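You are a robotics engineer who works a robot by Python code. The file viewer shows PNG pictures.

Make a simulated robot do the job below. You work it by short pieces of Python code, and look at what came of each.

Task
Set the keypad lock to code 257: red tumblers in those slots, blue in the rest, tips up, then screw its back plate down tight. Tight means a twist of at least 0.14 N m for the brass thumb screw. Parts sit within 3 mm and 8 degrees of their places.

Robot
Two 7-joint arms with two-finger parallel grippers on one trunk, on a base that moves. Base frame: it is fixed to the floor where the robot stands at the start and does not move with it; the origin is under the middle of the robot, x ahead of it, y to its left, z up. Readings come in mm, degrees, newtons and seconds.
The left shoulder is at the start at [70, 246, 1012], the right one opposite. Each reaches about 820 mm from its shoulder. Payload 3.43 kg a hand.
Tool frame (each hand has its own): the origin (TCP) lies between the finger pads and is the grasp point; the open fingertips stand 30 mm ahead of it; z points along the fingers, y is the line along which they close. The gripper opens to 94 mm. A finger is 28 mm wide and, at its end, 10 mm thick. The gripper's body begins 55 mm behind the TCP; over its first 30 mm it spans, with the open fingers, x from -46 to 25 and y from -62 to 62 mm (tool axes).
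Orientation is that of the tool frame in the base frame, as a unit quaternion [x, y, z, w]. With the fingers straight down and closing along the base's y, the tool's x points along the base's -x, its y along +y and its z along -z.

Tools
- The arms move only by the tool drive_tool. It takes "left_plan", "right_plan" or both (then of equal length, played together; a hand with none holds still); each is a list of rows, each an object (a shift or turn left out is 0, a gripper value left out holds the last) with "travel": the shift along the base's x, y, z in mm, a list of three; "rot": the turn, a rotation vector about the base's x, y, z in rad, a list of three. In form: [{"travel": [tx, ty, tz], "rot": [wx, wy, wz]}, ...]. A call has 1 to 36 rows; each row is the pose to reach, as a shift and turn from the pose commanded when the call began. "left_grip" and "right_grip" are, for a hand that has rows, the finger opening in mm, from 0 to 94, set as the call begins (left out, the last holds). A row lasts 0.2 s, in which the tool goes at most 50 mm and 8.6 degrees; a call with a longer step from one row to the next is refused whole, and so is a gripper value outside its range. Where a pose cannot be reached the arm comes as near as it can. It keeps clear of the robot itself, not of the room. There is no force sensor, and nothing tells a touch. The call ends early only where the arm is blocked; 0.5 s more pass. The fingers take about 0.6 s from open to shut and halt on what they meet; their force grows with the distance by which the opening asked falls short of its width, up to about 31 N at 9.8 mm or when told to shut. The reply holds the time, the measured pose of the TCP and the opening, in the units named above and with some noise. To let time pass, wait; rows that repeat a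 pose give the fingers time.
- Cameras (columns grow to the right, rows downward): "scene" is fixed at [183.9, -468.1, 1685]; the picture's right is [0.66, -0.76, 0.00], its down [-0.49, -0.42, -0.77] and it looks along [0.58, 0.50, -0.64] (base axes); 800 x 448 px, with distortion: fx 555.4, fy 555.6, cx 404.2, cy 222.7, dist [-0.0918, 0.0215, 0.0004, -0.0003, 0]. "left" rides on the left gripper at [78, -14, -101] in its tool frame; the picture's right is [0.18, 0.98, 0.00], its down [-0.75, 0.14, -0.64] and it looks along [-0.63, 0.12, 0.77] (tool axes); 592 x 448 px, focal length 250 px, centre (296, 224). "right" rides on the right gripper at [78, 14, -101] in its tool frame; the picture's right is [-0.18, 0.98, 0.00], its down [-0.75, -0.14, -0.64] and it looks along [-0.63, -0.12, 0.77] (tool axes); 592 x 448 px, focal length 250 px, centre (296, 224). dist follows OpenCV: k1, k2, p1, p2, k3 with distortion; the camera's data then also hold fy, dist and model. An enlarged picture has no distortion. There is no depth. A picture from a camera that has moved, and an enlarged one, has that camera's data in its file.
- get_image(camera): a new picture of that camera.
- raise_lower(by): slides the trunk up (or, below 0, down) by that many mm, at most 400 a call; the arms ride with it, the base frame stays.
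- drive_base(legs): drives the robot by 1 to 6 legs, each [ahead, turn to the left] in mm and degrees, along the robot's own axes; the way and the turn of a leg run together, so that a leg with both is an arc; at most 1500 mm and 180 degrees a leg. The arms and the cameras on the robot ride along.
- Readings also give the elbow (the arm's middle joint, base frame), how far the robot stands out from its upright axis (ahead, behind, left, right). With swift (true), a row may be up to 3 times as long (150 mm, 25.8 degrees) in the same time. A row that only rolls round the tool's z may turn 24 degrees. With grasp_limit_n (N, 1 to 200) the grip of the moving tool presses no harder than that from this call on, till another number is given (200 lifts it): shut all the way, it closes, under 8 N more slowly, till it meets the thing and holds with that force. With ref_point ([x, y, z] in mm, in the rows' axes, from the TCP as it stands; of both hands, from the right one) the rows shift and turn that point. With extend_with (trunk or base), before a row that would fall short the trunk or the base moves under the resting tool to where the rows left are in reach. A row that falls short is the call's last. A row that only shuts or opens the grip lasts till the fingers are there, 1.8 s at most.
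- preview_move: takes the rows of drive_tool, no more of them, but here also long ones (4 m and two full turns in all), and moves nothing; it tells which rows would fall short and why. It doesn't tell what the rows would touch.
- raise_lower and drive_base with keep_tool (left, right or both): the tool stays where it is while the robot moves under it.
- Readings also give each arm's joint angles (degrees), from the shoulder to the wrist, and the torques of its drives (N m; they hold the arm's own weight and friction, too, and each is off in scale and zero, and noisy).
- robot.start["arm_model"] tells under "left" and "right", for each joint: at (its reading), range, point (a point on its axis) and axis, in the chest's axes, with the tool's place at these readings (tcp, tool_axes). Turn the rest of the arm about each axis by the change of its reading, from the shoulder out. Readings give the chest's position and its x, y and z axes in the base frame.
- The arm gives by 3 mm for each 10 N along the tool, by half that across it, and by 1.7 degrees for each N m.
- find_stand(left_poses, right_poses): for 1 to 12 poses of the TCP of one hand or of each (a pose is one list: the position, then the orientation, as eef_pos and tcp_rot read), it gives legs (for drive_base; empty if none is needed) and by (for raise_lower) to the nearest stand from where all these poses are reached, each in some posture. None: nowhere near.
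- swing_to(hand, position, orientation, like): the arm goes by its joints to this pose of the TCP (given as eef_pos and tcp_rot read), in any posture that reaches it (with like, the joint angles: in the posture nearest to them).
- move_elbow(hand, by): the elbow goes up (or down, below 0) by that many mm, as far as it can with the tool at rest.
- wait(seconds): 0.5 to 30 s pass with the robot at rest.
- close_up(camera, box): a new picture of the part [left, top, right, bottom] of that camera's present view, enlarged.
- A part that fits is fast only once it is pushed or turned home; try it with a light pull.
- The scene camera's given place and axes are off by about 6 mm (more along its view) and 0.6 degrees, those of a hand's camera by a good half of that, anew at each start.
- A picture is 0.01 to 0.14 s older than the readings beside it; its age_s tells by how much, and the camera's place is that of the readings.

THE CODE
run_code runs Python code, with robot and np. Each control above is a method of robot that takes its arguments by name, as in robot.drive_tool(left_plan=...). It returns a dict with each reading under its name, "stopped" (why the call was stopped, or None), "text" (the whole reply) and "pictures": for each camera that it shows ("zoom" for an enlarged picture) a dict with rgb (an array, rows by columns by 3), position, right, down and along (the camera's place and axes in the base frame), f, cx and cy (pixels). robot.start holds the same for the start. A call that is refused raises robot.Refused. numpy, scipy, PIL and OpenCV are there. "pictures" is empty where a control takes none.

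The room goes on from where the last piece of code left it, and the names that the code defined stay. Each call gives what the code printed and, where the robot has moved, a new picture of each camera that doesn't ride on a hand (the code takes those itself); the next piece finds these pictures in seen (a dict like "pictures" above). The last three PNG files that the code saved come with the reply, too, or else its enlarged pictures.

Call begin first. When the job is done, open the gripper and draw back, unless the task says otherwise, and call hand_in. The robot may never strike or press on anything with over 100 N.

Request:
begin()

```text
The code runs in /workdir/runs/start0.
clock: 0.0
left_eef_pos: [466.2, 150.2, 1178.4]
left_tcp_rot: [0.0, 1.0, -0.001, 0.0]
left_grip_width: 94.0
left_joint angles: [165.5, 9.7, 29.9, 71.9, 27.5, -123.8, 68.0]
left_joint torques: [12.18, 1.94, 2.26, -6.55, 0.07, -0.07, -0.06]
left_elbow: [169.4, 279.8, 1281.6]
right_eef_pos: [354.0, -275.5, 1202.6]
right_tcp_rot: [0.0, 1.0, 0.0, 0.0]
right_grip_width: 93.9
right_joint angles: [169.2, 48.4, 55.3, 92.4, 65.4, 163.9, 146.6]
right_joint torques: [5.5, -4.64, 5.36, -5.96, -0.06, 0.1, 0.0]
right_elbow: [125.9, -446.8, 1217.5]
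trunk travel left (down, up): [-592.0, 248.0]
robot x, y, heading: [1.5, 3.2, -0.0]
stands out: [522.0, 272.0, 353.0, 525.0]
chest position: [-0.1, 0.2, 1013.4]
chest axes: [[1.0, 0.0, -0.0001], [0.0, 1.0, 0.0001], [0.0001, -0.0001, 1.0]]
at 0 s; pictures: scene
```

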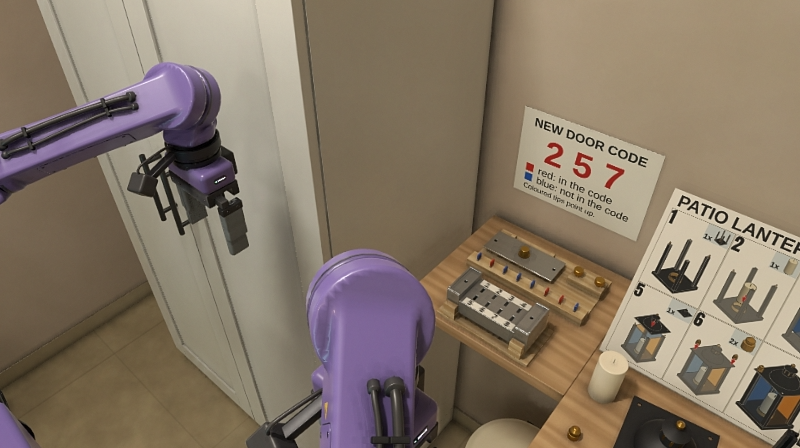

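```python
from PIL import Image
import json
print(robot.start.keys())
print(robot.start['arm_model'])
r=robot.close_up(camera='scene',box=[420,210,630,380])
print({k:v for k,v in r['pictures']['zoom'].items() if k!='rgb'}, r['pictures']['zoom']['rgb'].shape)
Image.fromarray(r['pictures']['zoom']['rgb']).save('z.png')
for c in ['left','right']:
    r=robot.get_image(camera=c)
    Image.fromarray(r['pictures'][c]['rgb']).save(c+'.png')
    print({k:v for k,v in r['pictures'][c].items() if k!='rgb'})
print(r['text'])
```

```text
dict_keys(['stopped', 'text', 'clock', 'left_eef_pos', 'left_tcp_rot', 'left_grip_width', 'left_joint angles', 'left_joint torques', 'left_elbow', 'right_eef_pos', 'right_tcp_rot', 'right_grip_width', 'right_joint angles', 'right_joint torques', 'right_elbow', 'trunk travel left (down, up)', 'robot x, y, heading', 'stands out', 'chest position', 'chest axes', 'pictures', 'arm_model'])
{'left': {'at': [165.53, 9.66, 29.86, 71.91, 27.51, -123.8, 67.99], 'range': [[-66.0, 170.0], [-23.0, 147.0], [-147.0, 147.0], [2.0, 144.0], [-164.0, 164.0], [-164.0, 164.0], [-172.0, 172.0]], 'point': [[69.9, 177.2, 0.1], [69.9, 246.4, 0.1], [91.3, 261.0, 83.0], [166.7, 280.4, 272.4], [261.5, 245.3, 318.5], [464.9, 151.1, 356.6], [465.0, 151.1, 301.6]], 'axis': [[0.0, -1.0, 0.0001], [-0.9683, 0.0, 0.2498], [-0.2463, -0.1679, -0.9545], [0.4457, 0.8549, -0.2654], [-0.8946, 0.4144, -0.1674], [-0.803, -0.3245, 0.4999], [-0.0004, 0.0002, 1.0]], 'slides': [False, False, False, False, False, False, False], 'tcp': [465.0, 151.0, 166.6], 'tool_axes': [[-1.0, 0.0, -0.0004], [0.0, 1.0, -0.0002], [0.0004, -0.0002, -1.0]]}, 'right': {'at': [169.21, 48.42, 55.33, 92.35, 65.42, 163.87, 146.59], 'range': [[-66.0, 170.0], [-23.0, 147.0], [-147.0, 147.0], [2.0, 144.0], [-164.0, 164.0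], [-164.0, 164.0], [-172.0, 172.0]], 'point': [[69.9, -177.0, 0.1], [69.9, -246.2, 0.1], [80.7, -311.2, 56.7], [125.8, -446.6, 203.7], [201.8, -406.4, 274.0], [353.8, -275.4, 381.0], [353.9, -275.3, 326.0]], 'axis': [[0.0, -1.0, 0.0001], [0.9824, 0.0, -0.187], [0.1241, -0.748, 0.652], [-0.7283, 0.3776, 0.5718], [0.6682, 0.5761, 0.4707], [0.4771, 0.723, -0.4997], [0.0005, 0.0004, -1.0]], 'slides': [False, False, False, False, False, False, False], 'tcp': [353.9, -275.3, 191.0], 'tool_axes': [[-1.0, 0.0001, -0.0005], [0.0001, 1.0, 0.0004], [0.0005, 0.0004, -1.0]]}}
{'position': array([ 183.9, -468.1, 1685. ]), 'right': array([ 0.6553, -0.7554,  0.    ]), 'down': array([-0.4861, -0.4217, -0.7654]), 'along': array([ 0.5782,  0.5016, -0.6435]), 'f': 1432.3, 'cx': 81.7, 'cy': 33.3, 'age_s': 0.074} (448, 800, 3)
{'position': array([ 387.3,  136.3, 1279.3]), 'right': array([-1.849e-01,  9.828e-01, -4.000e-04]), 'down': array([0.7535, 0.142 , 0.6419]), 'along': array([ 0.631 ,  0.1184, -0.7668]), 'f': 250.3, 'cx': 296.0, 'cy': 224.0, 'age_s': 0.046}
{'position': array([ 276.3, -260.5, 1304.1]), 'right': array([0.1839, 0.983 , 0.0012]), 'down': array([ 0.7542, -0.1419,  0.6412]), 'along': array([ 0.6305, -0.117 , -0.7674]), 'f': 250.3, 'cx': 296.0, 'cy': 224.0, 'age_s': 0.013}
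taken
at 0 s; pictures: z.png, left.png, right.png
```

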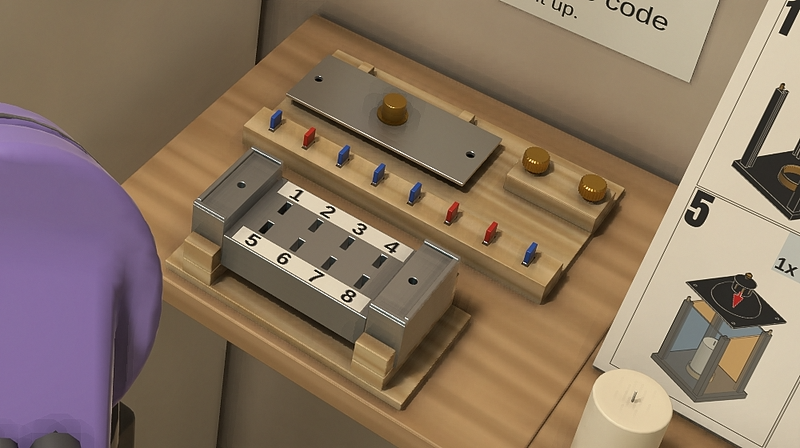

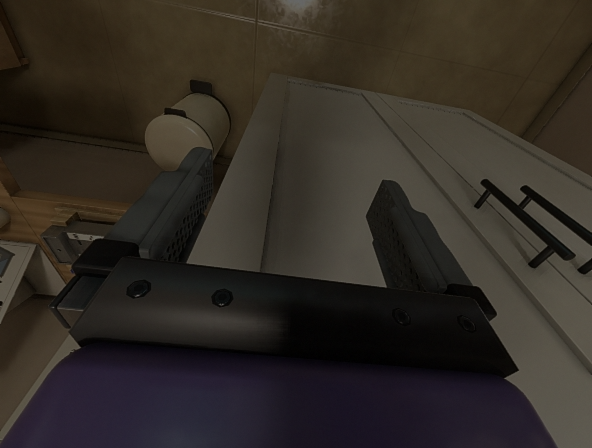

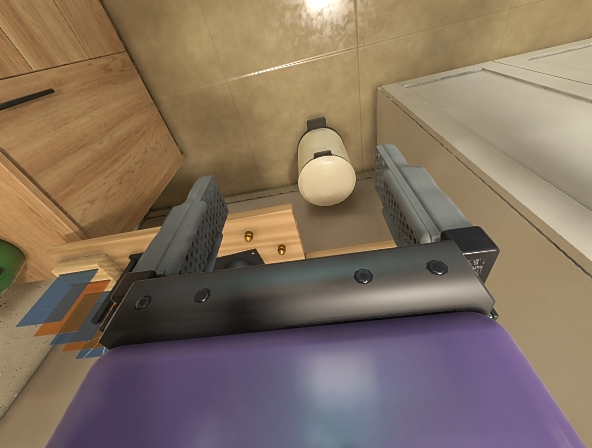

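```python
def zoom(cam,box,name):
    r=robot.close_up(camera=cam,box=box)
    p=r['pictures']['zoom']
    Image.fromarray(p['rgb']).save(name)
    return p
z1=zoom('scene',[500,95,680,245],'z1.png')
z2=zoom('scene',[435,265,565,365],'z2.png')
z3=zoom('scene',[470,220,620,330],'z3.png')
```

```text
at 0 s; pictures: z1.png, z2.png, z3.png
```

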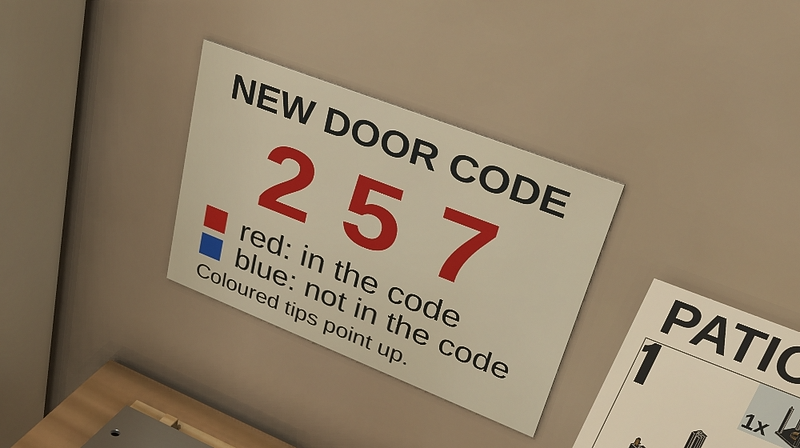

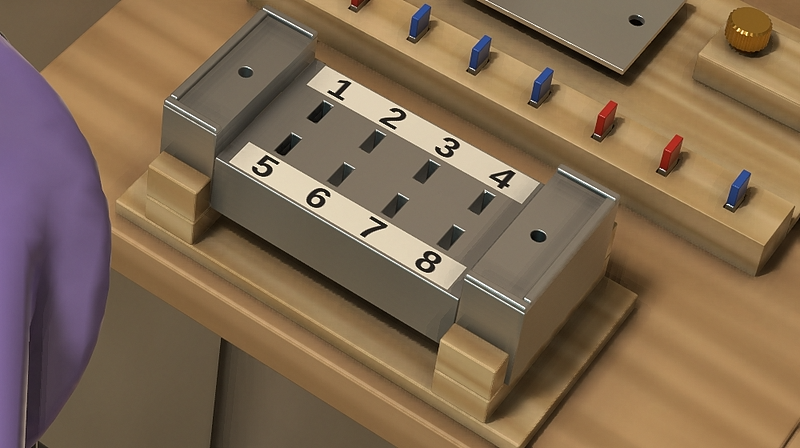

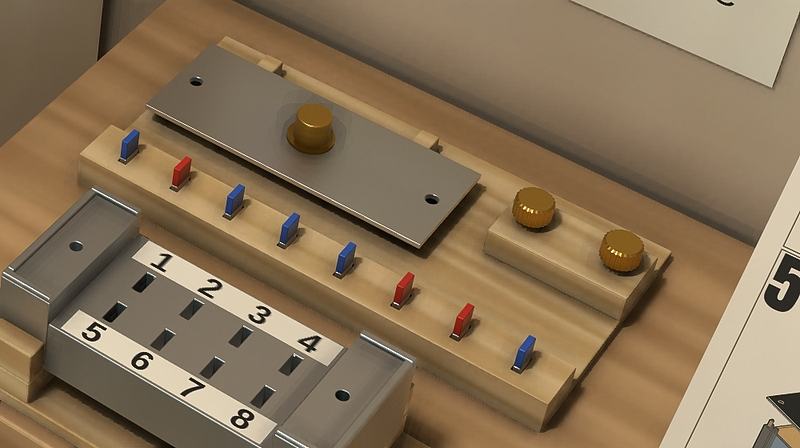

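```python
import cv2, time
from scipy.spatial.transform import Rotation as Rot
np.set_printoptions(precision=2,suppress=True,linewidth=160)
def ray(p,u,v):
    d=np.array(p['along'])+(u-p['cx'])/p['f']*np.array(p['right'])+(v-p['cy'])/p['f']*np.array(p['down'])
    return np.array(p['position'],float),d/np.linalg.norm(d)
def atz(p,u,v,z):
    o,d=ray(p,u,v); return o+d*(z-o[2])/d[2]
def tri(rays):
    A=np.zeros((3,3));b=np.zeros(3)
    for o,d in rays:
        M=np.eye(3)-np.outer(d,d);A+=M;b+=M@o
    x=np.linalg.solve(A,b)
    return x,[round(float(np.linalg.norm(np.cross(x-o,d))),2) for o,d in rays]
def proj(p,X):
    d=np.array(X,float)-np.array(p['position']);z=d@p['along']
    return np.array([p['cx']+p['f']*(d@p['right'])/z,p['cy']+p['f']*(d@p['down'])/z])
zl=zoom('left',[10,180,150,290],'zl.png')
for z in [950,1000]:
    print(z,atz(z2,245,72,z),atz(z2,538,236,z),atz(z3,130,140,z),atz(z3,525,345,z),atz(z3,622,245,z))
q=[0,1,0,0]
print(robot.find_stand(right_poses=[[740,-100,1000]+q,[740,-260,1000]+q,[880,-100,1000]+q,[880,-300,1000]+q,[880,-300,1100]+q,[880,-100,1100]+q]))
```

```text
950 [792.26 -89.65 950.  ] [ 795.51 -227.31  950.  ] [866.52 -67.83 950.  ] [ 872.39 -272.71  950.  ] [ 956.3  -277.62  950.  ]
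1000 [ 750.88 -115.4  1000.  ] [ 753.91 -243.69 1000.  ] [ 820.08  -95.06 1000.  ] [ 825.55 -286.   1000.  ] [ 903.75 -290.57 1000.  ]
{'stopped': None, 'text': 'legs: [[300.0, 0.0], [0.0, 15.0]]\nby: 100.0', 'legs': [[300.0, 0.0], [0.0, 15.0]], 'by': 100.0, 'pictures': {}}
at 0 s; pictures: scene, zl.png
```

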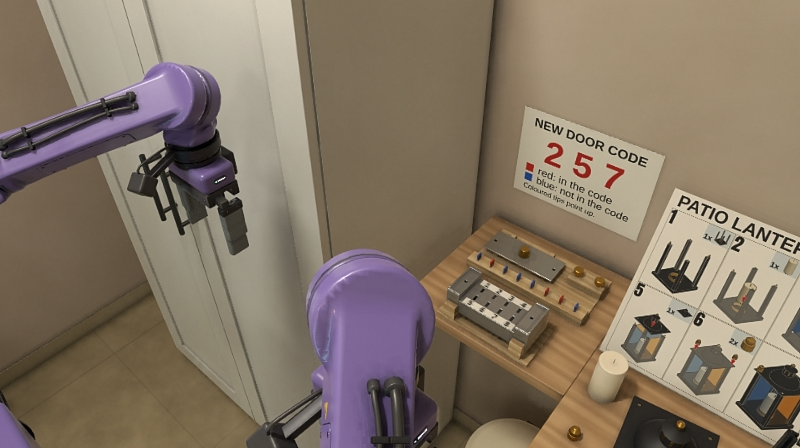

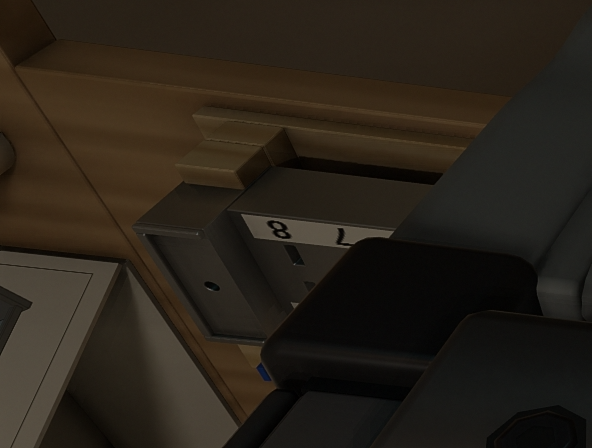

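```python
print(tri([ray(zl,212,286),ray(z2,538,236)]))
print(tri([ray(zl,294,255),ray(z2,452,237)]))
r=robot.preview_move(left_plan=[{'travel':[-250,150,-50]}])
print(r['text'])
for legs in [0]:
    print(robot.find_stand(right_poses=[[760,-110,1000]+q,[760,-240,1000]+q,[860,-100,1000]+q,[910,-290,1000]+q,[910,-290,1050]+q])['text'])
```

```text
(array([ 791.65, -228.96,  957.47]), [1.85, 1.85])
(array([ 780.18, -199.48,  943.85]), [1.6, 1.6])
left hand would fall short: row 1 (row 1: joint 1, 6 at its end (1 is at the shoulder); short by 63.0 mm and 0.0 degrees; no clear posture reaches the last pose from here; it does with the base -100.0 mm ahead and 0.0 to the left; it does with the tool turned by [0.0, -15.0, 0.0] degrees about the base axes; with extend_with the robot looks for a place from which the rows are in reach)
legs: [[300.0, 0.0], [0.0, 15.0]]
by: 100.0
at 0 s; pictures: scene
```

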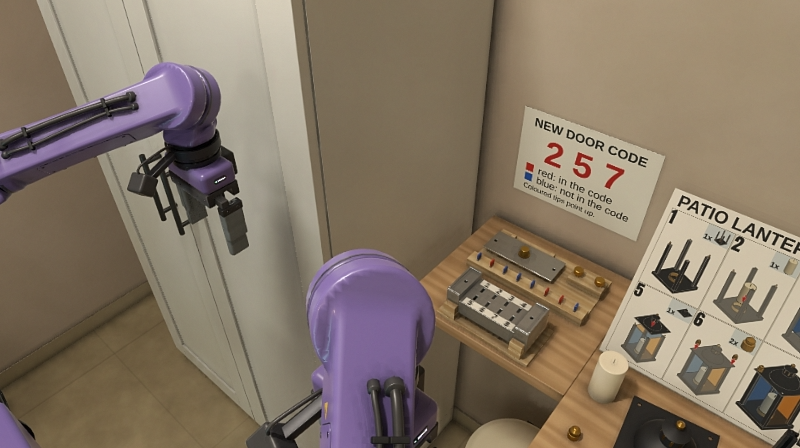

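```python
for t in [[-200,250,-150],[-250,300,-200],[-200,200,-300],[-300,350,-300],[-280,250,-400]]:
    print(t,robot.preview_move(left_plan=[{'travel':t}])['text'])
```

```text
[-200, 250, -150] left hand would fall short: row 1 (row 1: joint 1, 6 at its end (1 is at the shoulder); short by 91.0 mm and 0.0 degrees; another posture of the arm reaches the last pose; with extend_with the robot looks for a place from which the rows are in reach)
[-250, 300, -200] left hand would fall short: row 1 (row 1: joint 1, 6 at its end (1 is at the shoulder); short by 167.0 mm and 0.0 degrees; another posture of the arm reaches the last pose; with extend_with the robot looks for a place from which the rows are in reach)
[-200, 200, -300] left hand would fall short: row 1 (row 1: joint 4 at its end (1 is at the shoulder); short by 52.0 mm and 0.0 degrees; the last pose is in reach with the trunk moved by -100.0 mm; with extend_with the robot looks for a place from which the rows are in reach)
[-300, 350, -300] left hand would fall short: row 1 (row 1: joint 1, 6 at its end (1 is at the shoulder); short by 254.0 mm and 0.0 degrees; another posture of the arm reaches the last pose; with extend_with the robot looks for a place from which the rows are in reach)
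[-280, 250, -400] left hand would fall short: row 1 (row 1: joint 4 at its end (1 is at the shoulder); short by 208.0 mm and 0.0 degrees; the last pose is in reach with the trunk moved by 150.0 mm; with extend_with the robot looks for a place from which the rows are in reach)
at 0 s; pictures: scene
```

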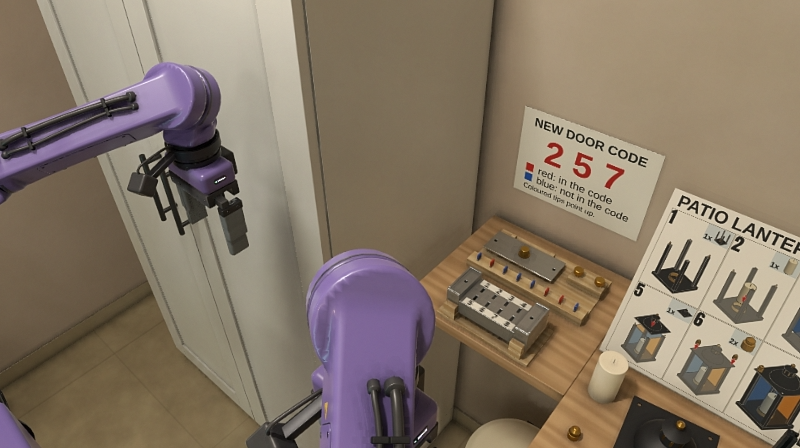

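```python
AM=robot.start['arm_model']
def fk(side,qd,full=False):
    m=AM[side]; R=np.eye(3); t=np.zeros(3); pts=[]
    for i in range(7):
        a=np.array(m['axis'][i]);a=a/np.linalg.norm(a);p=np.array(m['point'][i])
        pts.append(R@p+t)
        Ri=Rot.from_rotvec(a*np.radians(qd[i]-m['at'][i])).as_matrix()
        t=R@(p-Ri@p)+t; R=R@Ri
    P=R@np.array(m['tcp'])+t; Rt=R@np.array(m['tool_axes']).T
    return (P,Rt,pts) if full else (P,Rt)
for qq in [[0,0,0,2,0,0,0],[90,0,0,2,0,0,0],[0,90,0,2,0,0,0],[0,0,0,90,0,0,0],[0,0,0,2,0,90,0]]:
    P,Rt,pts=fk('right',qq,True);print(qq,P,Rt[:,2],Rt[:,0],pts[3],pts[5])
for t,w in [([-200,250,0],[0,0,0.8]),([-330,400,0],[0,0,1.2]),([-330,400,-50],[0,0,1.57]),([-400,450,-50],[0,0,1.57]),([-400,450,0],[0,0,0])]:
    print(t,w,robot.preview_move(left_plan=[{'travel':t,'rot':w}])['text'])
```

```text
[0, 0, 0, 2, 0, 0, 0] [  51.58 -246.45 -814.63] [-0.03 -0.   -1.  ] [-1.   -0.    0.03] [  40.26 -246.2  -289.48] [  58.28 -246.25 -624.75]
[90, 0, 0, 2, 0, 0, 0] [ 884.64 -246.37  -18.21] [ 1.   -0.   -0.03] [-0.03 -0.   -1.  ] [ 359.48 -246.18  -29.54] [ 694.75 -246.19  -11.51]
[0, 90, 0, 2, 0, 0, 0] [   51.39 -1060.94     0.36] [-0.04 -1.    0.  ] [-1.    0.04 -0.  ] [  40.19 -535.78    0.11] [  58.13 -871.06    0.16]
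[0, 0, 0, 90, 0, 0, 0] [-484.18 -246.42 -319.12] [-1. -0. -0.] [-0.  0.  1.] [  40.26 -246.2  -289.48] [-294.18 -246.23 -319.19]
[0, 0, 0, 2, 0, 90, 0] [ 220.97 -328.62 -678.11] [ 0.86 -0.43 -0.28] [-0.03  0.5  -0.87] [  40.26 -246.2  -289.48] [  58.28 -246.25 -624.75]
[-200, 250, 0] [0, 0, 0.8] left hand would fall short: row 1 (row 1: joint 1, 6 at its end (1 is at the shoulder); short by 131.0 mm and 19.0 degrees; the last pose is in reach with the trunk moved by 150.0 mm; with extend_with the robot looks for a place from which the rows are in reach)
[-330, 400, 0] [0, 0, 1.2] left hand would fall short: row 1 (row 1: joint 1, 6 at its end (1 is at the shoulder); short by 329.0 mm and 44.0 degrees; another posture of the arm reaches the last pose; with extend_with the robot looks for a place from which the rows are in reach)
[-330, 400, -50] [0, 0, 1.57] left hand would fall short: row 1 (row 1: joint 1, 6 at its end (1 is at the shoulder); short by 319.0 mm and 55.0 degrees; another posture of the arm reaches the last pose; with extend_with the robot looks for a place from which the rows are in reach)
[-400, 450, -50] [0, 0, 1.57] left hand would fall short: row 1 (row 1: joint 1, 6 at its end (1 is at the shoulder); short by 405.0 mm and 60.0 degrees; another posture of the arm reaches the last pose; with extend_with the robot looks for a place from which the rows are in reach)
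[-400, 450, 0] [0, 0, 0] left hand would fall short: row 1 (row 1: joint 1, 6 at its end (1 is at the shoulder); short by 413.0 mm and 0.0 degrees; another posture of the arm reaches the last pose; with extend_with the robot looks for a place from which the rows are in reach)
at 0 s; pictures: scene
```

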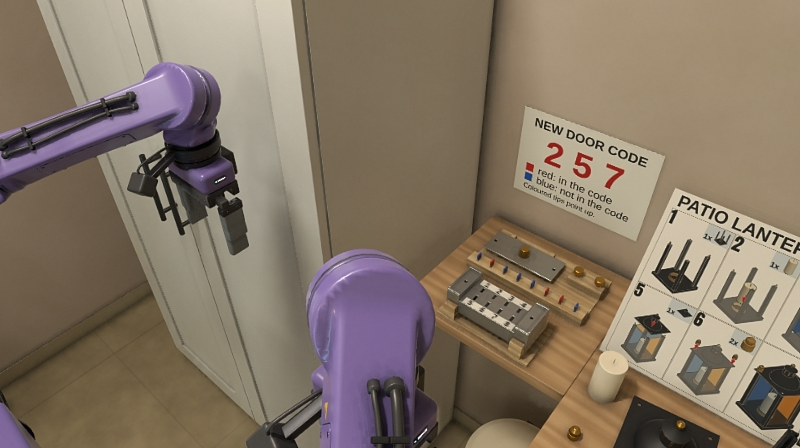

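```python
def rows_lin(travel,rot=(0,0,0),step=40,astep=7,nmin=1):
    travel=np.array(travel,float);rot=np.array(rot,float)
    n=max(nmin,int(np.ceil(np.linalg.norm(travel)/step)),int(np.ceil(np.degrees(np.linalg.norm(rot))/astep)))
    return [{'travel':(travel*(i+1)/n).tolist(),'rot':(rot*(i+1)/n).tolist()} for i in range(n)]
r=robot.drive_tool(left_plan=rows_lin([-120,60,0]))
print(r['text'])
try:
    r=robot.swing_to(hand='left',position=[120,600,1050],orientation=[0,1,0,0])
    print(r['text'])
except robot.Refused as e: print(e)
```

```text
clock: 1.4
left_eef_pos: [344.9, 209.7, 1179.3]
left_tcp_rot: [0.0, 1.0, -0.001, 0.001]
left_grip_width: 94.0
left_joint angles: [169.7, 43.3, 55.6, 99.0, 20.5, -141.2, 102.9]
left_joint torques: [8.04, -3.42, 5.03, -5.44, 0.09, -0.1, -0.03]
left_elbow: [127.6, 429.0, 1233.8]
right_eef_pos: [354.3, -275.5, 1202.4]
right_tcp_rot: [0.0, 1.0, 0.0, 0.0]
right_grip_width: 93.9
right_joint angles: [169.1, 48.5, 55.4, 92.4, 65.4, 163.8, 146.7]
right_joint torques: [5.35, -4.07, 5.29, -6.13, -0.05, 0.07, -0.02]
right_elbow: [125.9, -446.8, 1217.5]
left joints allow a turn about the tool's z of: [300.0, -70.0]
trunk travel left (down, up): [-592.0, 248.0]
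robot x, y, heading: [1.5, 3.2, -0.0]
stands out: [412.0, 272.0, 506.0, 525.0]
chest position: [0.1, 0.3, 1013.6]
chest axes: [[1.0, 0.0, -0.0003], [0.0, 1.0, 0.0], [0.0003, 0.0, 1.0]]
clock: 5.8
left_eef_pos: [119.4, 599.9, 1051.1]
left_tcp_rot: [-0.001, 1.0, 0.0, 0.001]
left_grip_width: 94.0
left_joint angles: [140.3, 3.0, -107.6, 106.0, 71.5, -104.6, -82.5]
left_joint torques: [6.62, -6.0, -5.59, -5.64, -0.11, 0.06, -0.07]
left_elbow: [248.7, 288.0, 1237.5]
right_eef_pos: [354.1, -275.6, 1202.5]
right_tcp_rot: [0.0, 1.0, 0.0, 0.0]
right_grip_width: 93.9
right_joint angles: [169.3, 48.3, 55.2, 92.2, 65.4, 164.0, 146.4]
right_joint torques: [5.81, -4.5, 5.4, -5.94, -0.02, 0.07, -0.03]
right_elbow: [125.9, -445.2, 1214.0]
trunk travel left (down, up): [-592.0, 248.0]
robot x, y, heading: [1.5, 3.2, -0.0]
stands out: [412.0, 272.0, 662.0, 525.0]
chest position: [0.1, -0.4, 1011.6]
chest axes: [[1.0, 0.0, -0.0001], [0.0, 1.0, 0.0001], [0.0001, -0.0001, 1.0]]
at 6 s; pictures: scene
```

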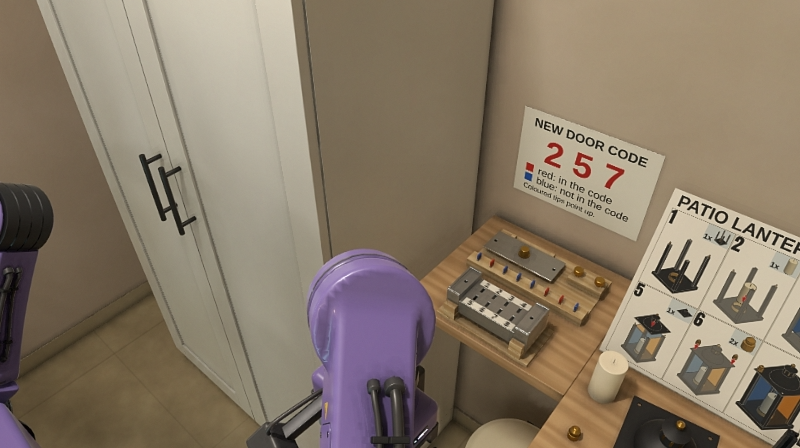

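```python
def pic(cam,name=None):
    r=robot.get_image(camera=cam);p=r['pictures'][cam]
    p['tcp']=np.array(r[cam+'_eef_pos']) if cam!='scene' and cam+'_eef_pos' in r else None
    if name: Image.fromarray(p['rgb']).save(name)
    return p
pl=pic('left','left.png')
print(robot.get_image(camera='right').keys())
print(robot.preview_move(left_plan=[{'travel':[-200,0,0]}])['text'])
print(robot.find_stand(right_poses=[[790,-90,960]+q,[790,-230,960]+q,[890,-60,930]+q,[980,-275,930]+q,[980,-275,1020]+q])['text'])
```

```text
dict_keys(['stopped', 'text', 'taken', 'pictures'])
every row is in reach
legs: [[0.0, -21.8], [403.9, 0.0], [0.0, 36.8]]
by: 100.0
at 6 s; pictures: scene, left.png
```

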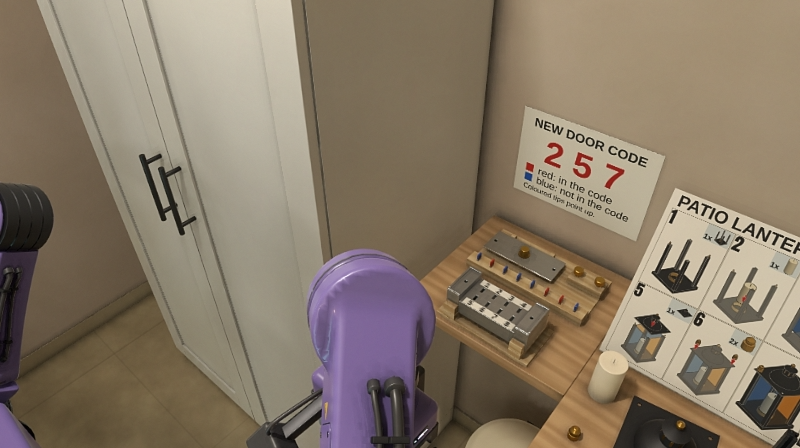

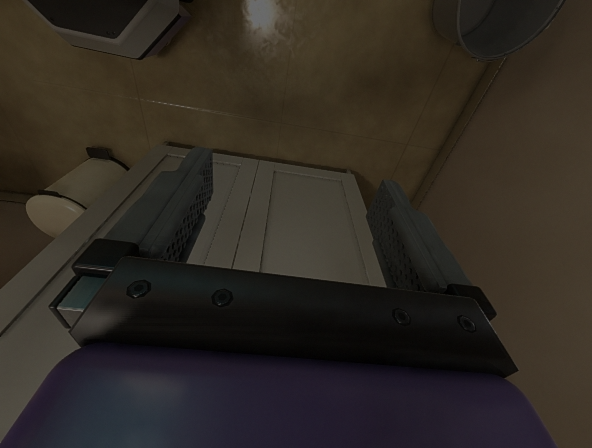

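```python
print('bucket',atz(pl,445,35,0),atz(pl,490,60,250),'wall',atz(pl,500,62,0),atz(pl,420,205,0),'ward',atz(pl,165,143,0),atz(pl,350,170,0),'bin',atz(pl,98,152,0))
r=robot.drive_tool(left_plan=rows_lin([-200,0,0]))
print(r['text'])
pl=pic('left')
Image.fromarray(np.clip(pl['rgb']*2.0,0,255).astype(np.uint8)).resize((1184,896)).save('left.png')
```

```text
bucket [   1.44 1135.08    0.  ] [  40.28 1183.9   250.  ] wall [  38.41 1392.39    0.  ] [ 727.32 1427.43    0.  ] ward [617.92  64.23   0.  ] [591.18 968.57   0.  ] bin [ 724.76 -261.17    0.  ]
clock: 7.4
left_eef_pos: [-78.7, 602.3, 1050.2]
left_tcp_rot: [-0.001, 1.0, -0.001, 0.001]
left_grip_width: 94.0
left_joint angles: [155.6, 20.7, -129.3, 99.8, 62.5, -99.4, -108.2]
left_joint torques: [-0.56, -9.69, -4.61, -5.72, -0.09, 0.07, -0.1]
left_elbow: [162.5, 372.1, 1259.0]
right_eef_pos: [354.2, -275.4, 1202.6]
right_tcp_rot: [0.0, 1.0, 0.0, 0.0]
right_grip_width: 93.9
right_joint angles: [169.3, 48.4, 55.3, 92.3, 65.4, 163.9, 146.5]
right_joint torques: [5.35, -4.26, 5.6, -5.94, -0.11, 0.03, -0.03]
right_elbow: [125.9, -445.2, 1214.0]
left joints allow a turn about the tool's z of: [70.0, -280.0]
trunk travel left (down, up): [-592.0, 248.0]
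robot x, y, heading: [1.5, 3.2, -0.0]
stands out: [412.0, 272.0, 665.0, 525.0]
chest position: [0.2, -0.2, 1012.0]
chest axes: [[1.0, -0.0001, -0.0002], [0.0001, 1.0, -0.0001], [0.0002, 0.0001, 1.0]]
at 7 s; pictures: scene, left.png
```

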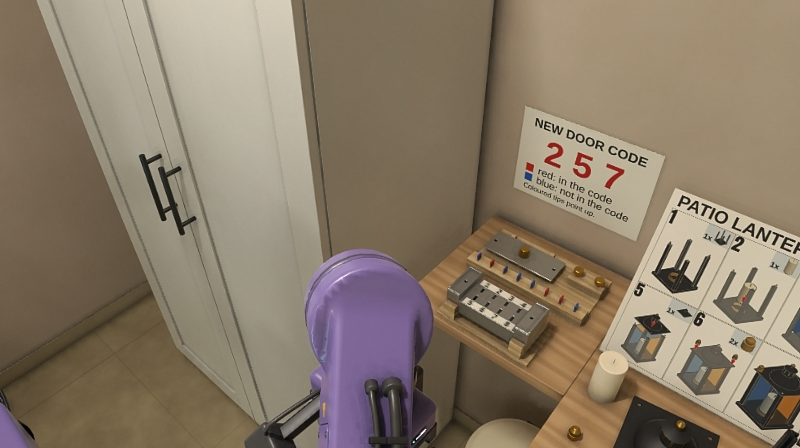

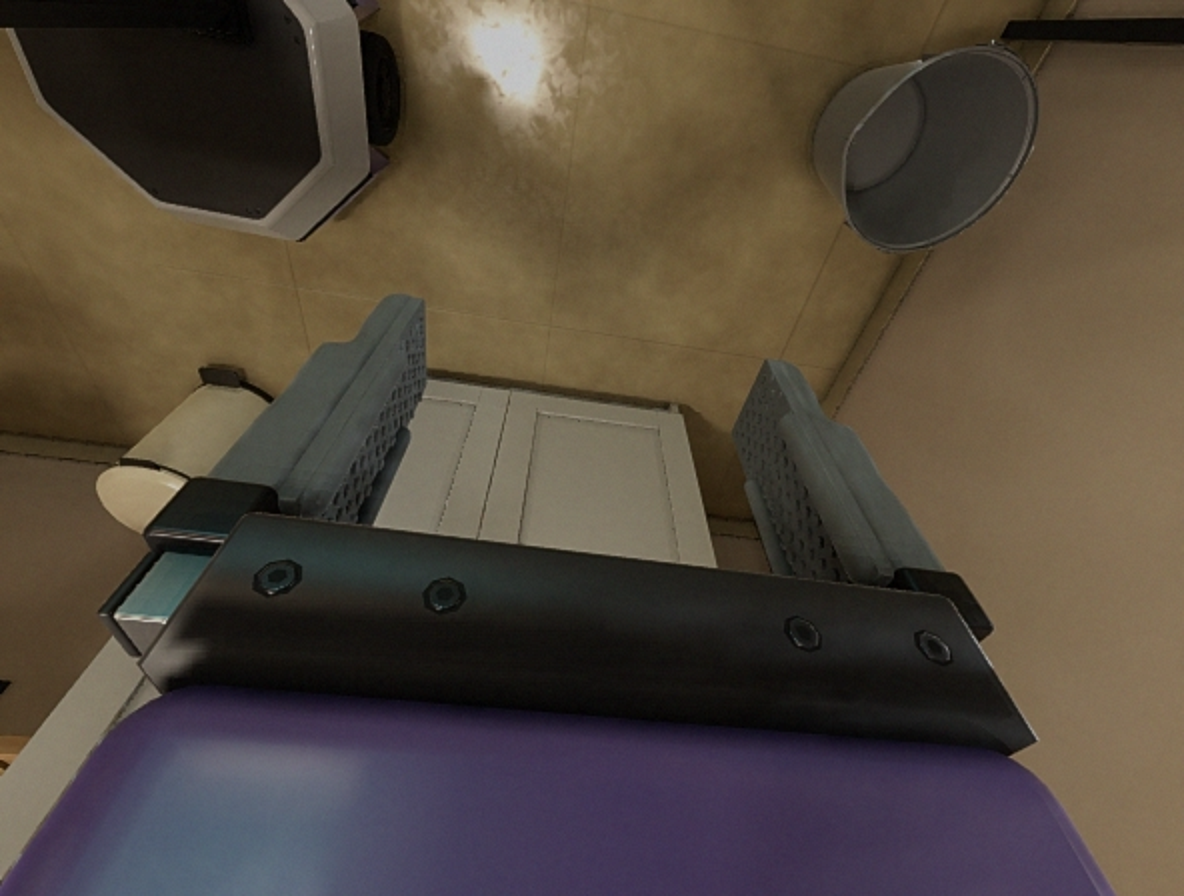

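```python
for z in [50,200,280]: print(z,[atz(pl,u/2,v/2,z)[:2] for u,v in [(300,240),(160,208),(40,100),(388,160)]])
r=robot.raise_lower(by=130)
r=robot.drive_base(legs=[[0,-35],[160,0],[0,35]])
print(r['text'])
```

```text
50 [array([303.13,  37.41]), array([ 289.7 , -233.74]), array([ 131.61, -382.21]), array([113.16, 233.18])]
200 [array([240.43, 112.58]), array([ 228.83, -121.6 ]), array([  92.31, -249.81]), array([ 76.37, 281.65])]
280 [array([206.99, 152.67]), array([196.37, -61.78]), array([  71.35, -179.2 ]), array([ 56.75, 307.5 ])]
clock: 14.6
left_eef_pos: [44.1, 509.6, 1181.0]
left_tcp_rot: [-0.008, 1.0, -0.001, 0.0]
left_grip_width: 94.0
left_joint angles: [155.7, 20.3, -129.3, 99.6, 62.1, -99.6, -107.7]
left_joint torques: [-0.89, -9.98, -4.73, -6.09, -0.02, -0.03, -0.07]
left_elbow: [288.1, 277.7, 1387.5]
right_eef_pos: [490.9, -361.5, 1332.5]
right_tcp_rot: [-0.006, 1.0, 0.0, -0.001]
right_grip_width: 93.9
right_joint angles: [169.5, 47.9, 54.9, 91.7, 65.1, 164.5, 145.5]
right_joint torques: [5.6, -4.04, 5.43, -6.01, -0.01, 0.09, -0.04]
right_elbow: [263.8, -533.5, 1347.1]
trunk travel left (down, up): [-719.0, 121.0]
robot x, y, heading: [131.9, -90.9, 1.0]
stands out: [412.0, 272.0, 664.0, 524.0]
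chest position: [132.2, -90.4, 1138.3]
chest axes: [[0.9999, 0.0141, 0.0], [-0.0141, 0.9999, 0.0003], [0.0, -0.0003, 1.0]]
at 15 s; pictures: scene
```

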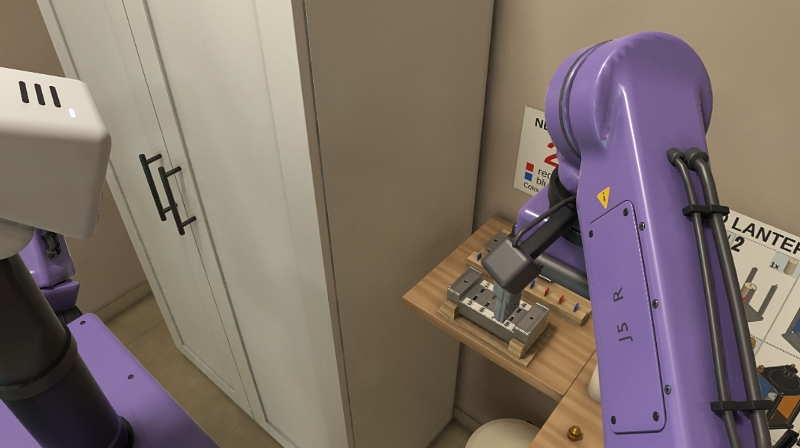

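```python
pr=pic('right','right0.png')
r=robot.drive_base(legs=[[110,0],[62,19]])
print(r['text'])
pr=pic('right','right.png')
```

```text
clock: 17.2
left_eef_pos: [22.7, 461.3, 1179.2]
left_tcp_rot: [-0.172, 0.985, -0.001, 0.001]
left_grip_width: 94.0
left_joint angles: [155.8, 20.3, -129.3, 99.6, 62.0, -99.4, -107.8]
left_joint torques: [-0.71, -9.93, -4.7, -6.16, -0.03, -0.04, -0.05]
left_elbow: [329.0, 324.3, 1386.5]
right_eef_pos: [728.6, -215.7, 1331.8]
right_tcp_rot: [-0.171, 0.985, -0.001, 0.0]
right_grip_width: 93.9
right_joint angles: [169.5, 47.8, 54.9, 91.6, 65.1, 164.5, 145.5]
right_joint torques: [5.49, -4.79, 5.34, -6.36, -0.01, 0.14, -0.04]
right_elbow: [571.5, -455.1, 1346.2]
trunk travel left (down, up): [-719.0, 121.0]
robot x, y, heading: [301.3, -80.5, 19.6]
stands out: [414.0, 272.0, 664.0, 523.0]
chest position: [302.1, -78.2, 1139.1]
chest axes: [[0.9408, 0.3388, -0.0009], [-0.3388, 0.9408, -0.0004], [0.0007, 0.0006, 1.0]]
at 17 s; pictures: scene, right0.png, right.png
```

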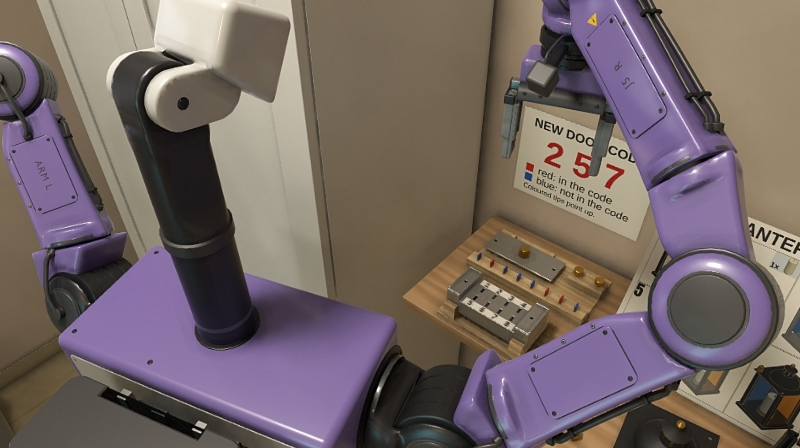

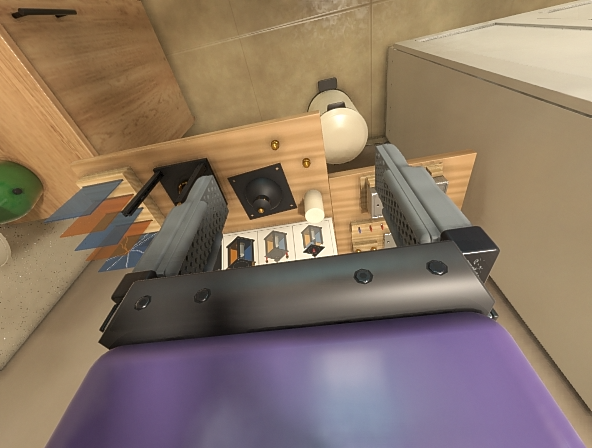

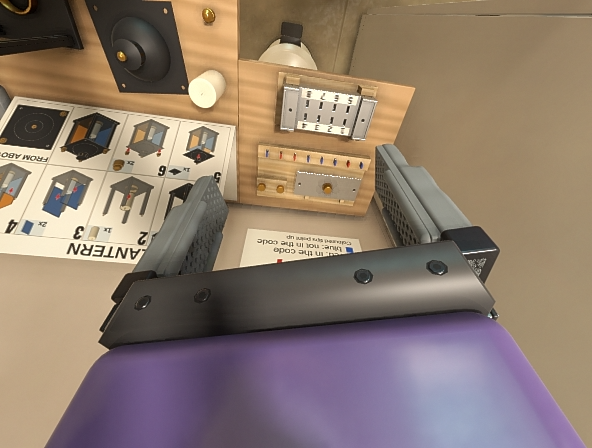

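```python
R0=Rot.from_quat([0,1,0,0])
def Rz(deg): return Rot.from_rotvec([0,0,np.radians(deg)])
S={'pos':np.array(r['right_eef_pos']),'R':Rot.from_quat(r['right_tcp_rot']),'last':r}
def brief(r):
    Rm=Rot.from_quat(r['right_tcp_rot']); e=np.degrees((Rm*R0.inv()).as_rotvec())
    print('t',r['clock'],'pos',r['right_eef_pos'],'cmd',S['pos'].round(1),'rot',e.round(2),'w',r['right_grip_width'],'q',r['right_joint angles'],'stop',r['stopped'])
def goto(pos=None,R=None,grip=None,step=30,astep=7,nmin=1,hold=0,quiet=False,**kw):
    pos=S['pos'].copy() if pos is None else np.array(pos,float)
    R=S['R'] if R is None else R
    rows=rows_lin(pos-S['pos'],(R*S['R'].inv()).as_rotvec(),step,astep,nmin)
    rows+= [rows[-1]]*hold
    if grip is not None: kw['right_grip']=grip
    r=robot.drive_tool(right_plan=rows,**kw)
    S['pos']=pos;S['R']=R;S['last']=r
    if not quiet: brief(r)
    if r['stopped'] or 'short' in r['text']: print('!!!',r['text'])
    return r
print(robot.preview_move(right_plan=[{'travel':(np.array([790,-160,1090])-S['pos']).tolist(),'rot':(R0*S['R'].inv()).as_rotvec().tolist()}])['text'])
r=goto([790,-160,1090],R0)
print(r['text'])
pr=pic('right','right.png')
```

```text
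right hand would fall short: row 1 (row 1: joint 6, 7 at its end (1 is at the shoulder); short by 117.0 mm and 10.0 degrees; another posture of the arm reaches the last pose; with extend_with the robot looks for a place from which the rows are in reach)
t 18.8 pos [761.4, -187.2, 1204.5] cmd [ 790. -160. 1090.] rot [-0.11  0.11  9.52] w 93.9 q [120.3, 60.5, 98.9, 108.2, 45.3, 162.1, 173.7] stop None
!!! clock: 18.8
left_eef_pos: [22.5, 459.9, 1178.3]
left_tcp_rot: [-0.172, 0.985, -0.001, 0.001]
left_grip_width: 94.0
left_joint angles: [155.8, 20.3, -129.3, 99.7, 62.0, -99.4, -107.8]
left_joint torques: [-0.86, -9.77, -4.56, -5.78, 0.03, -0.03, -0.03]
left_elbow: [329.0, 324.3, 1386.5]
right_eef_pos: [761.4, -187.2, 1204.5]
right_tcp_rot: [-0.083, 0.997, -0.001, -0.001]
right_grip_width: 93.9
right_joint angles: [120.3, 60.5, 98.9, 108.2, 45.3, 162.1, 173.7]
right_joint torques: [8.12, -2.51, 6.85, -3.77, 0.08, 0.04, -0.04]
right_elbow: [665.8, -462.1, 1228.8]
right hand out of reach, approached as far as the arm can: row 5 (row 5: joint 6, 7 at its end (1 is at the shoulder); short by 4.0 mm and 1.0 degrees)
right joints allow a turn about the tool's z of: [0.0, -360.0]
trunk travel left (down, up): [-719.0, 121.0]
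robot x, y, heading: [301.3, -80.5, 19.6]
stands out: [448.0, 272.0, 664.0, 554.0]
chest position: [300.6, -77.2, 1138.8]
chest axes: [[0.9408, 0.3389, 0.0004], [-0.3389, 0.9408, -0.0003], [-0.0004, 0.0002, 1.0]]
clock: 18.8
left_eef_pos: [22.5, 459.9, 1178.3]
left_tcp_rot: [-0.172, 0.985, -0.001, 0.001]
left_grip_width: 94.0
left_joint angles: [155.8, 20.3, -129.3, 99.7, 62.0, -99.4, -107.8]
left_joint torques: [-0.86, -9.77, -4.56, -5.78, 0.03, -0.03, -0.03]
left_elbow: [329.0, 324.3, 1386.5]
right_eef_pos: [761.4, -187.2, 1204.5]
right_tcp_rot: [-0.083, 0.997, -0.001, -0.001]
right_grip_width: 93.9
right_joint angles: [120.3, 60.5, 98.9, 108.2, 45.3, 162.1, 173.7]
right_joint torques: [8.12, -2.51, 6.85, -3.77, 0.08, 0.04, -0.04]
right_elbow: [665.8, -462.1, 1228.8]
right hand out of reach, approached as far as the arm can: row 5 (row 5: joint 6, 7 at its end (1 is at the shoulder); short by 4.0 mm and 1.0 degrees)
right joints allow a turn about the tool's z of: [0.0, -360.0]
trunk travel left (down, up): [-719.0, 121.0]
robot x, y, heading: [301.3, -80.5, 19.6]
stands out: [448.0, 272.0, 664.0, 554.0]
chest position: [300.6, -77.2, 1138.8]
chest axes: [[0.9408, 0.3389, 0.0004], [-0.3389, 0.9408, -0.0003], [-0.0004, 0.0002, 1.0]]
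at 19 s; pictures: scene, right.png
```

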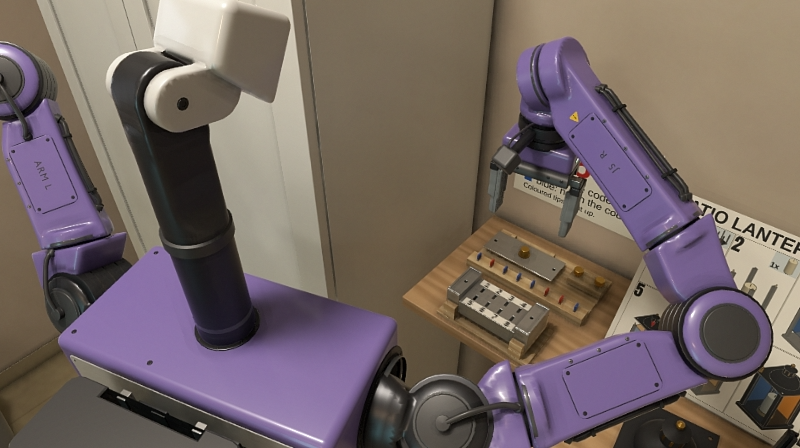

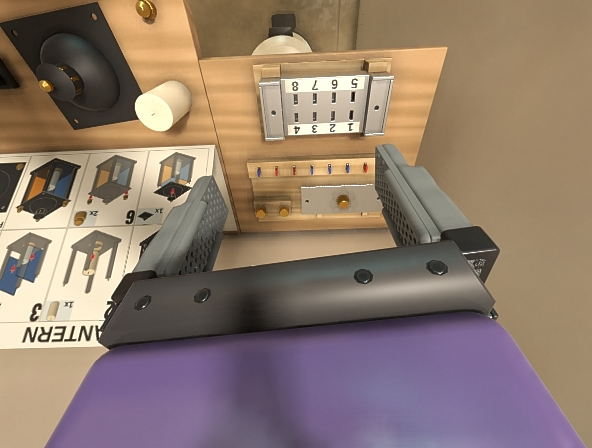

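```python
from scipy.optimize import least_squares
S['pos']=np.array(r['right_eef_pos']);S['R']=Rot.from_quat(r['right_tcp_rot'])
RNG=np.array(AM['right']['range'])
def chest(r): return np.array(r['chest position']),np.array(r['chest axes']).T
def ik(pos,R,q0,cp,cR,reg=0.0):
    pt=cR.T@(np.array(pos)-cp);Rt=cR.T@R.as_matrix()
    def f(qq):
        P,Rm=fk('right',qq)
        return np.r_[P-pt,300*Rot.from_matrix(Rm@Rt.T).as_rotvec(),reg*(qq-q0)]
    s=least_squares(f,np.clip(q0,RNG[:,0]+.1,RNG[:,1]-.1),bounds=(RNG[:,0],RNG[:,1]),max_nfev=60)
    return s.x,np.linalg.norm(s.fun[:6])
cp,cR=chest(r)
P,Rm=fk('right',r['right_joint angles']);print(cR@P+cp,r['right_eef_pos'])
rng=np.random.default_rng(0)
t0=time.time()
sols=[]
for k in range(50):
    q0=RNG[:,0]+rng.random(7)*(RNG[:,1]-RNG[:,0])
    x,e=ik([830,-160,1000],R0,q0,cp,cR)
    if e<0.5:
        pts=fk('right',x,True)[2]
        sols.append((min((x-RNG[:,0]).min(),(RNG[:,1]-x).min()),x,cR@pts[3]+cp))
for m,x,el in sorted(sols,key=lambda s:-s[0]): print(round(m),x.round(0),el.round(0))
print(time.time()-t0)
```

```text
[ 761.71 -185.86 1204.53] [761.4, -187.2, 1204.5]
33 [  91.   62.   98.  111.  -46. -121.  110.] [ 683. -459. 1145.]
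33 [  91.   62.   98.  111.  -46. -120.  110.] [ 683. -459. 1145.]
33 [  93.   62.   95.  111.  -46. -119.  109.] [ 683. -459. 1150.]
33 [127.  58.  55. 111. -43. -98.  96.] [ 670. -452. 1232.]
33 [133.  55.  47. 111. -42. -93.  92.] [ 665. -446. 1252.]
33 [137.  53.  43. 111. -41. -90.  90.] [ 662. -441. 1264.]
28 [142.  49.  37. 111. -39. -85.  87.] [ 656. -432. 1283.]
28 [ 122.   59.   61.  111.   73.  101. -144.] [ 672. -455. 1218.]
24 [  69.   58.  123.  111.  -43. -137.  121.] [ 687. -447. 1091.]
23 [ 102.   62.   85.  111.   60.  114. -149.] [ 681. -460. 1169.]
22 [  67.   58.  125.  111.  -43. -139.  122.] [ 687. -446. 1088.]
22 [ 148.   42.   28.  111.  102.   77. -144.] [ 645. -411. 1314.]
21 [  96.   62.   92.  111.   56.  117. -151.] [ 682. -460. 1156.]
21 [149.  40.  25. 111. -32. -75.  78.] [ 641. -403. 1324.]
20 [ 150.   39.   25.  111.  107.   74. -144.] [ 640. -402. 1326.]
19 [151.  37.  22. 111. -30. -72.  74.] [ 636. -392. 1335.]
19 [  64.   56.  128.  111.  -42. -143.  124.] [ 687. -442. 1078.]
18 [  87.   62.  102.  111.   49.  123. -154.] [ 684. -458. 1136.]
18 [152.  36.  21. 111. -29. -71.  73.] [ 634. -389. 1339.]
18 [ 152.   35.   21.  111.  112.   71. -146.] [ 634. -388. 1340.]
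17 [ -49.  124. -129.  111.  -43.  -95.   94.] [ 667. -449. 1243.]
16 [  81.   61.  108.  111.   45.  127. -156.] [ 685. -456. 1123.]
15 [155.  28.  15. 111. -21. -65.  65.] [ 622. -359. 1362.]
15 [155.  25.  13. 111. -19. -63.  62.] [ 618. -350. 1368.]
14 [ -52.  123. -126.  111.  -43.  -97.   95.] [ 669. -451. 1235.]
14 [156.  23.  11. 111. -16. -61.  59.] [ 613. -338. 1374.]
12 [158.  -3.  -4. 111.  21. -55.  28.] [ 573. -225. 1396.]
12 [158.  10.   4. 111.   1. -56.  44.] [ 592. -283. 1393.]
2 [ -64.  119. -112.  111.  -45. -105.  101.] [ 675. -458. 1203.]
1 [155. -22. -15. 111.  49. -62.  10.] [ 549. -143. 1373.]
1 [ -36.  133. -146.  111.  -37.  -82.   85.] [ 653. -426. 1293.]
0 [ 155.  -23.  -15.  111. -163.   62.  156.] [ 548. -139. 1371.]
0 [ 154.  -23.  -16.  111. -162.   62.  155.] [ 548. -138. 1370.]
0 [ 154.  -23.  -16.  111. -162.   62.  155.] [ 547. -137. 1370.]
6.3611838817596436
at 19 s; pictures: none, as the robot has not moved
```

```python
for nm,q0 in [('A',[127,58,55,111,-43,-98,96]),('B',[122,59,61,111,73,101,-144])]:
    for P in [[790,-90,990],[780,-230,970],[750,-160,1080],[890,-60,950],[890,-270,950],[940,-130,970],[980,-275,960],[980,-275,1050]]:
        x,e=ik(P,R0,np.array(q0,float),cp,cR,reg=0.02)
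        print(nm,P,x.round(0),round(e,1),(cR@fk('right',x,True)[2][3]+cp).round(0))
```

```text
A [790, -90, 990] [125.  47.  58. 113. -44. -91. 105.] 0.0 [ 692. -403. 1249.]
A [780, -230, 970] [ 130.   78.   52.  127.  -50. -104.   98.] 0.0 [ 615. -522. 1178.]
A [750, -160, 1080] [ 143.   61.   56.  123.  -28. -109.  110.] 0.0 [ 635. -475. 1258.]
A [890, -60, 950] [112.  35.  60.  87. -45. -89.  91.] 0.0 [ 724. -341. 1219.]
A [890, -270, 950] [122.  70.  52. 102. -52. -97.  77.] 0.0 [ 645. -495. 1189.]
A [940, -130, 970] [113.  42.  59.  81. -42. -94.  81.] 0.0 [ 716. -374. 1216.]
A [980, -275, 960] [113.  56.  57.  76. -45. -97.  64.] 0.0 [ 690. -438. 1197.]
A [980, -275, 1050] [ 122.   54.   58.   72.  -36. -111.   69.] 0.0 [ 685. -434. 1226.]
B [790, -90, 990] [ 117.   49.   66.  113.   76.   97. -131.] 0.0 [ 698. -410. 1225.]
B [780, -230, 970] [ 125.   79.   57.  127.   63.  106. -148.] 0.0 [ 615. -522. 1172.]
B [750, -160, 1080] [ 134.   63.   66.  123.   76.  115. -142.] 0.0 [ 645. -477. 1237.]
B [890, -60, 950] [ 108.   37.   66.   87.   77.   93. -142.] 0.0 [ 727. -347. 1203.]
B [890, -270, 950] [ 120.   70.   54.  102.   69.   98. -162.] 0.0 [ 646. -496. 1185.]
B [940, -130, 970] [ 110.   43.   63.   81.   78.   96. -156.] 0.0 [ 717. -377. 1207.]
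B [980, -275, 960] [ 124.   51.   40.   77.   90.   87. -172.] 5.7 [ 688. -427. 1229.]
B [980, -275, 1050] [ 136.   50.   36.   80.   90.   95. -172.] 25.7 [ 668. -429. 1268.]
at 19 s; pictures: none, as the robot has not moved
```

```python
def prev(pos,R=None):
    R=S['R'] if R is None else R
    return robot.preview_move(right_plan=[{'travel':(np.array(pos)-S['pos']).tolist(),'rot':(R*S['R'].inv()).as_rotvec().tolist()}])['text']
tx=prev([770,-300,1230],Rz(20)*R0);print(tx)
if 'every row' in tx:
    r=goto([770,-300,1230],Rz(20)*R0)
    x,e=ik([780,-280,1150],R0,np.array([133,55,47,111,-42,-93,92.]),cp,cR,reg=0.02);print(x,e)
    try:
        r=robot.swing_to(hand='right',position=[780,-280,1150],orientation=[0,1,0,0],like=x.tolist())
        S['pos']=np.array([780,-280,1150.]);S['R']=R0
        print(r['text'])
    except robot.Refused as e: print('refused',e)
```

```text
every row is in reach
t 20.2 pos [770.9, -299.7, 1229.2] cmd [ 770. -300. 1230.] rot [ 0.46 -0.12 19.58] w 93.9 q [164.7, 71.9, 54.2, 106.3, 46.1, 165.0, 140.5] stop None
[ 170.     73.48   37.73  115.14  -12.29 -134.98  106.22] 0.015125233838993954
clock: 26.4
left_eef_pos: [23.3, 461.3, 1179.7]
left_tcp_rot: [-0.172, 0.985, -0.001, 0.001]
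left_grip_width: 94.0
left_joint angles: [155.8, 20.3, -129.3, 99.6, 62.0, -99.5, -107.7]
left_joint torques: [-0.36, -9.35, -4.65, -6.0, -0.01, -0.06, -0.04]
left_elbow: [329.0, 324.3, 1386.5]
right_eef_pos: [780.5, -281.0, 1149.6]
right_tcp_rot: [0.0, 1.0, 0.001, -0.002]
right_grip_width: 93.9
right_joint angles: [164.5, 74.8, 44.0, 115.1, -11.1, -137.9, 109.5]
right_joint torques: [6.11, -6.99, 7.3, -4.12, -0.08, 0.03, 0.03]
right_elbow: [589.5, -527.8, 1224.0]
trunk travel left (down, up): [-719.0, 121.0]
robot x, y, heading: [301.3, -80.5, 19.6]
stands out: [434.0, 272.0, 664.0, 594.0]
chest position: [301.5, -78.5, 1138.6]
chest axes: [[0.9408, 0.339, -0.0002], [-0.339, 0.9408, -0.0001], [0.0001, 0.0002, 1.0]]
at 26 s; pictures: scene
```

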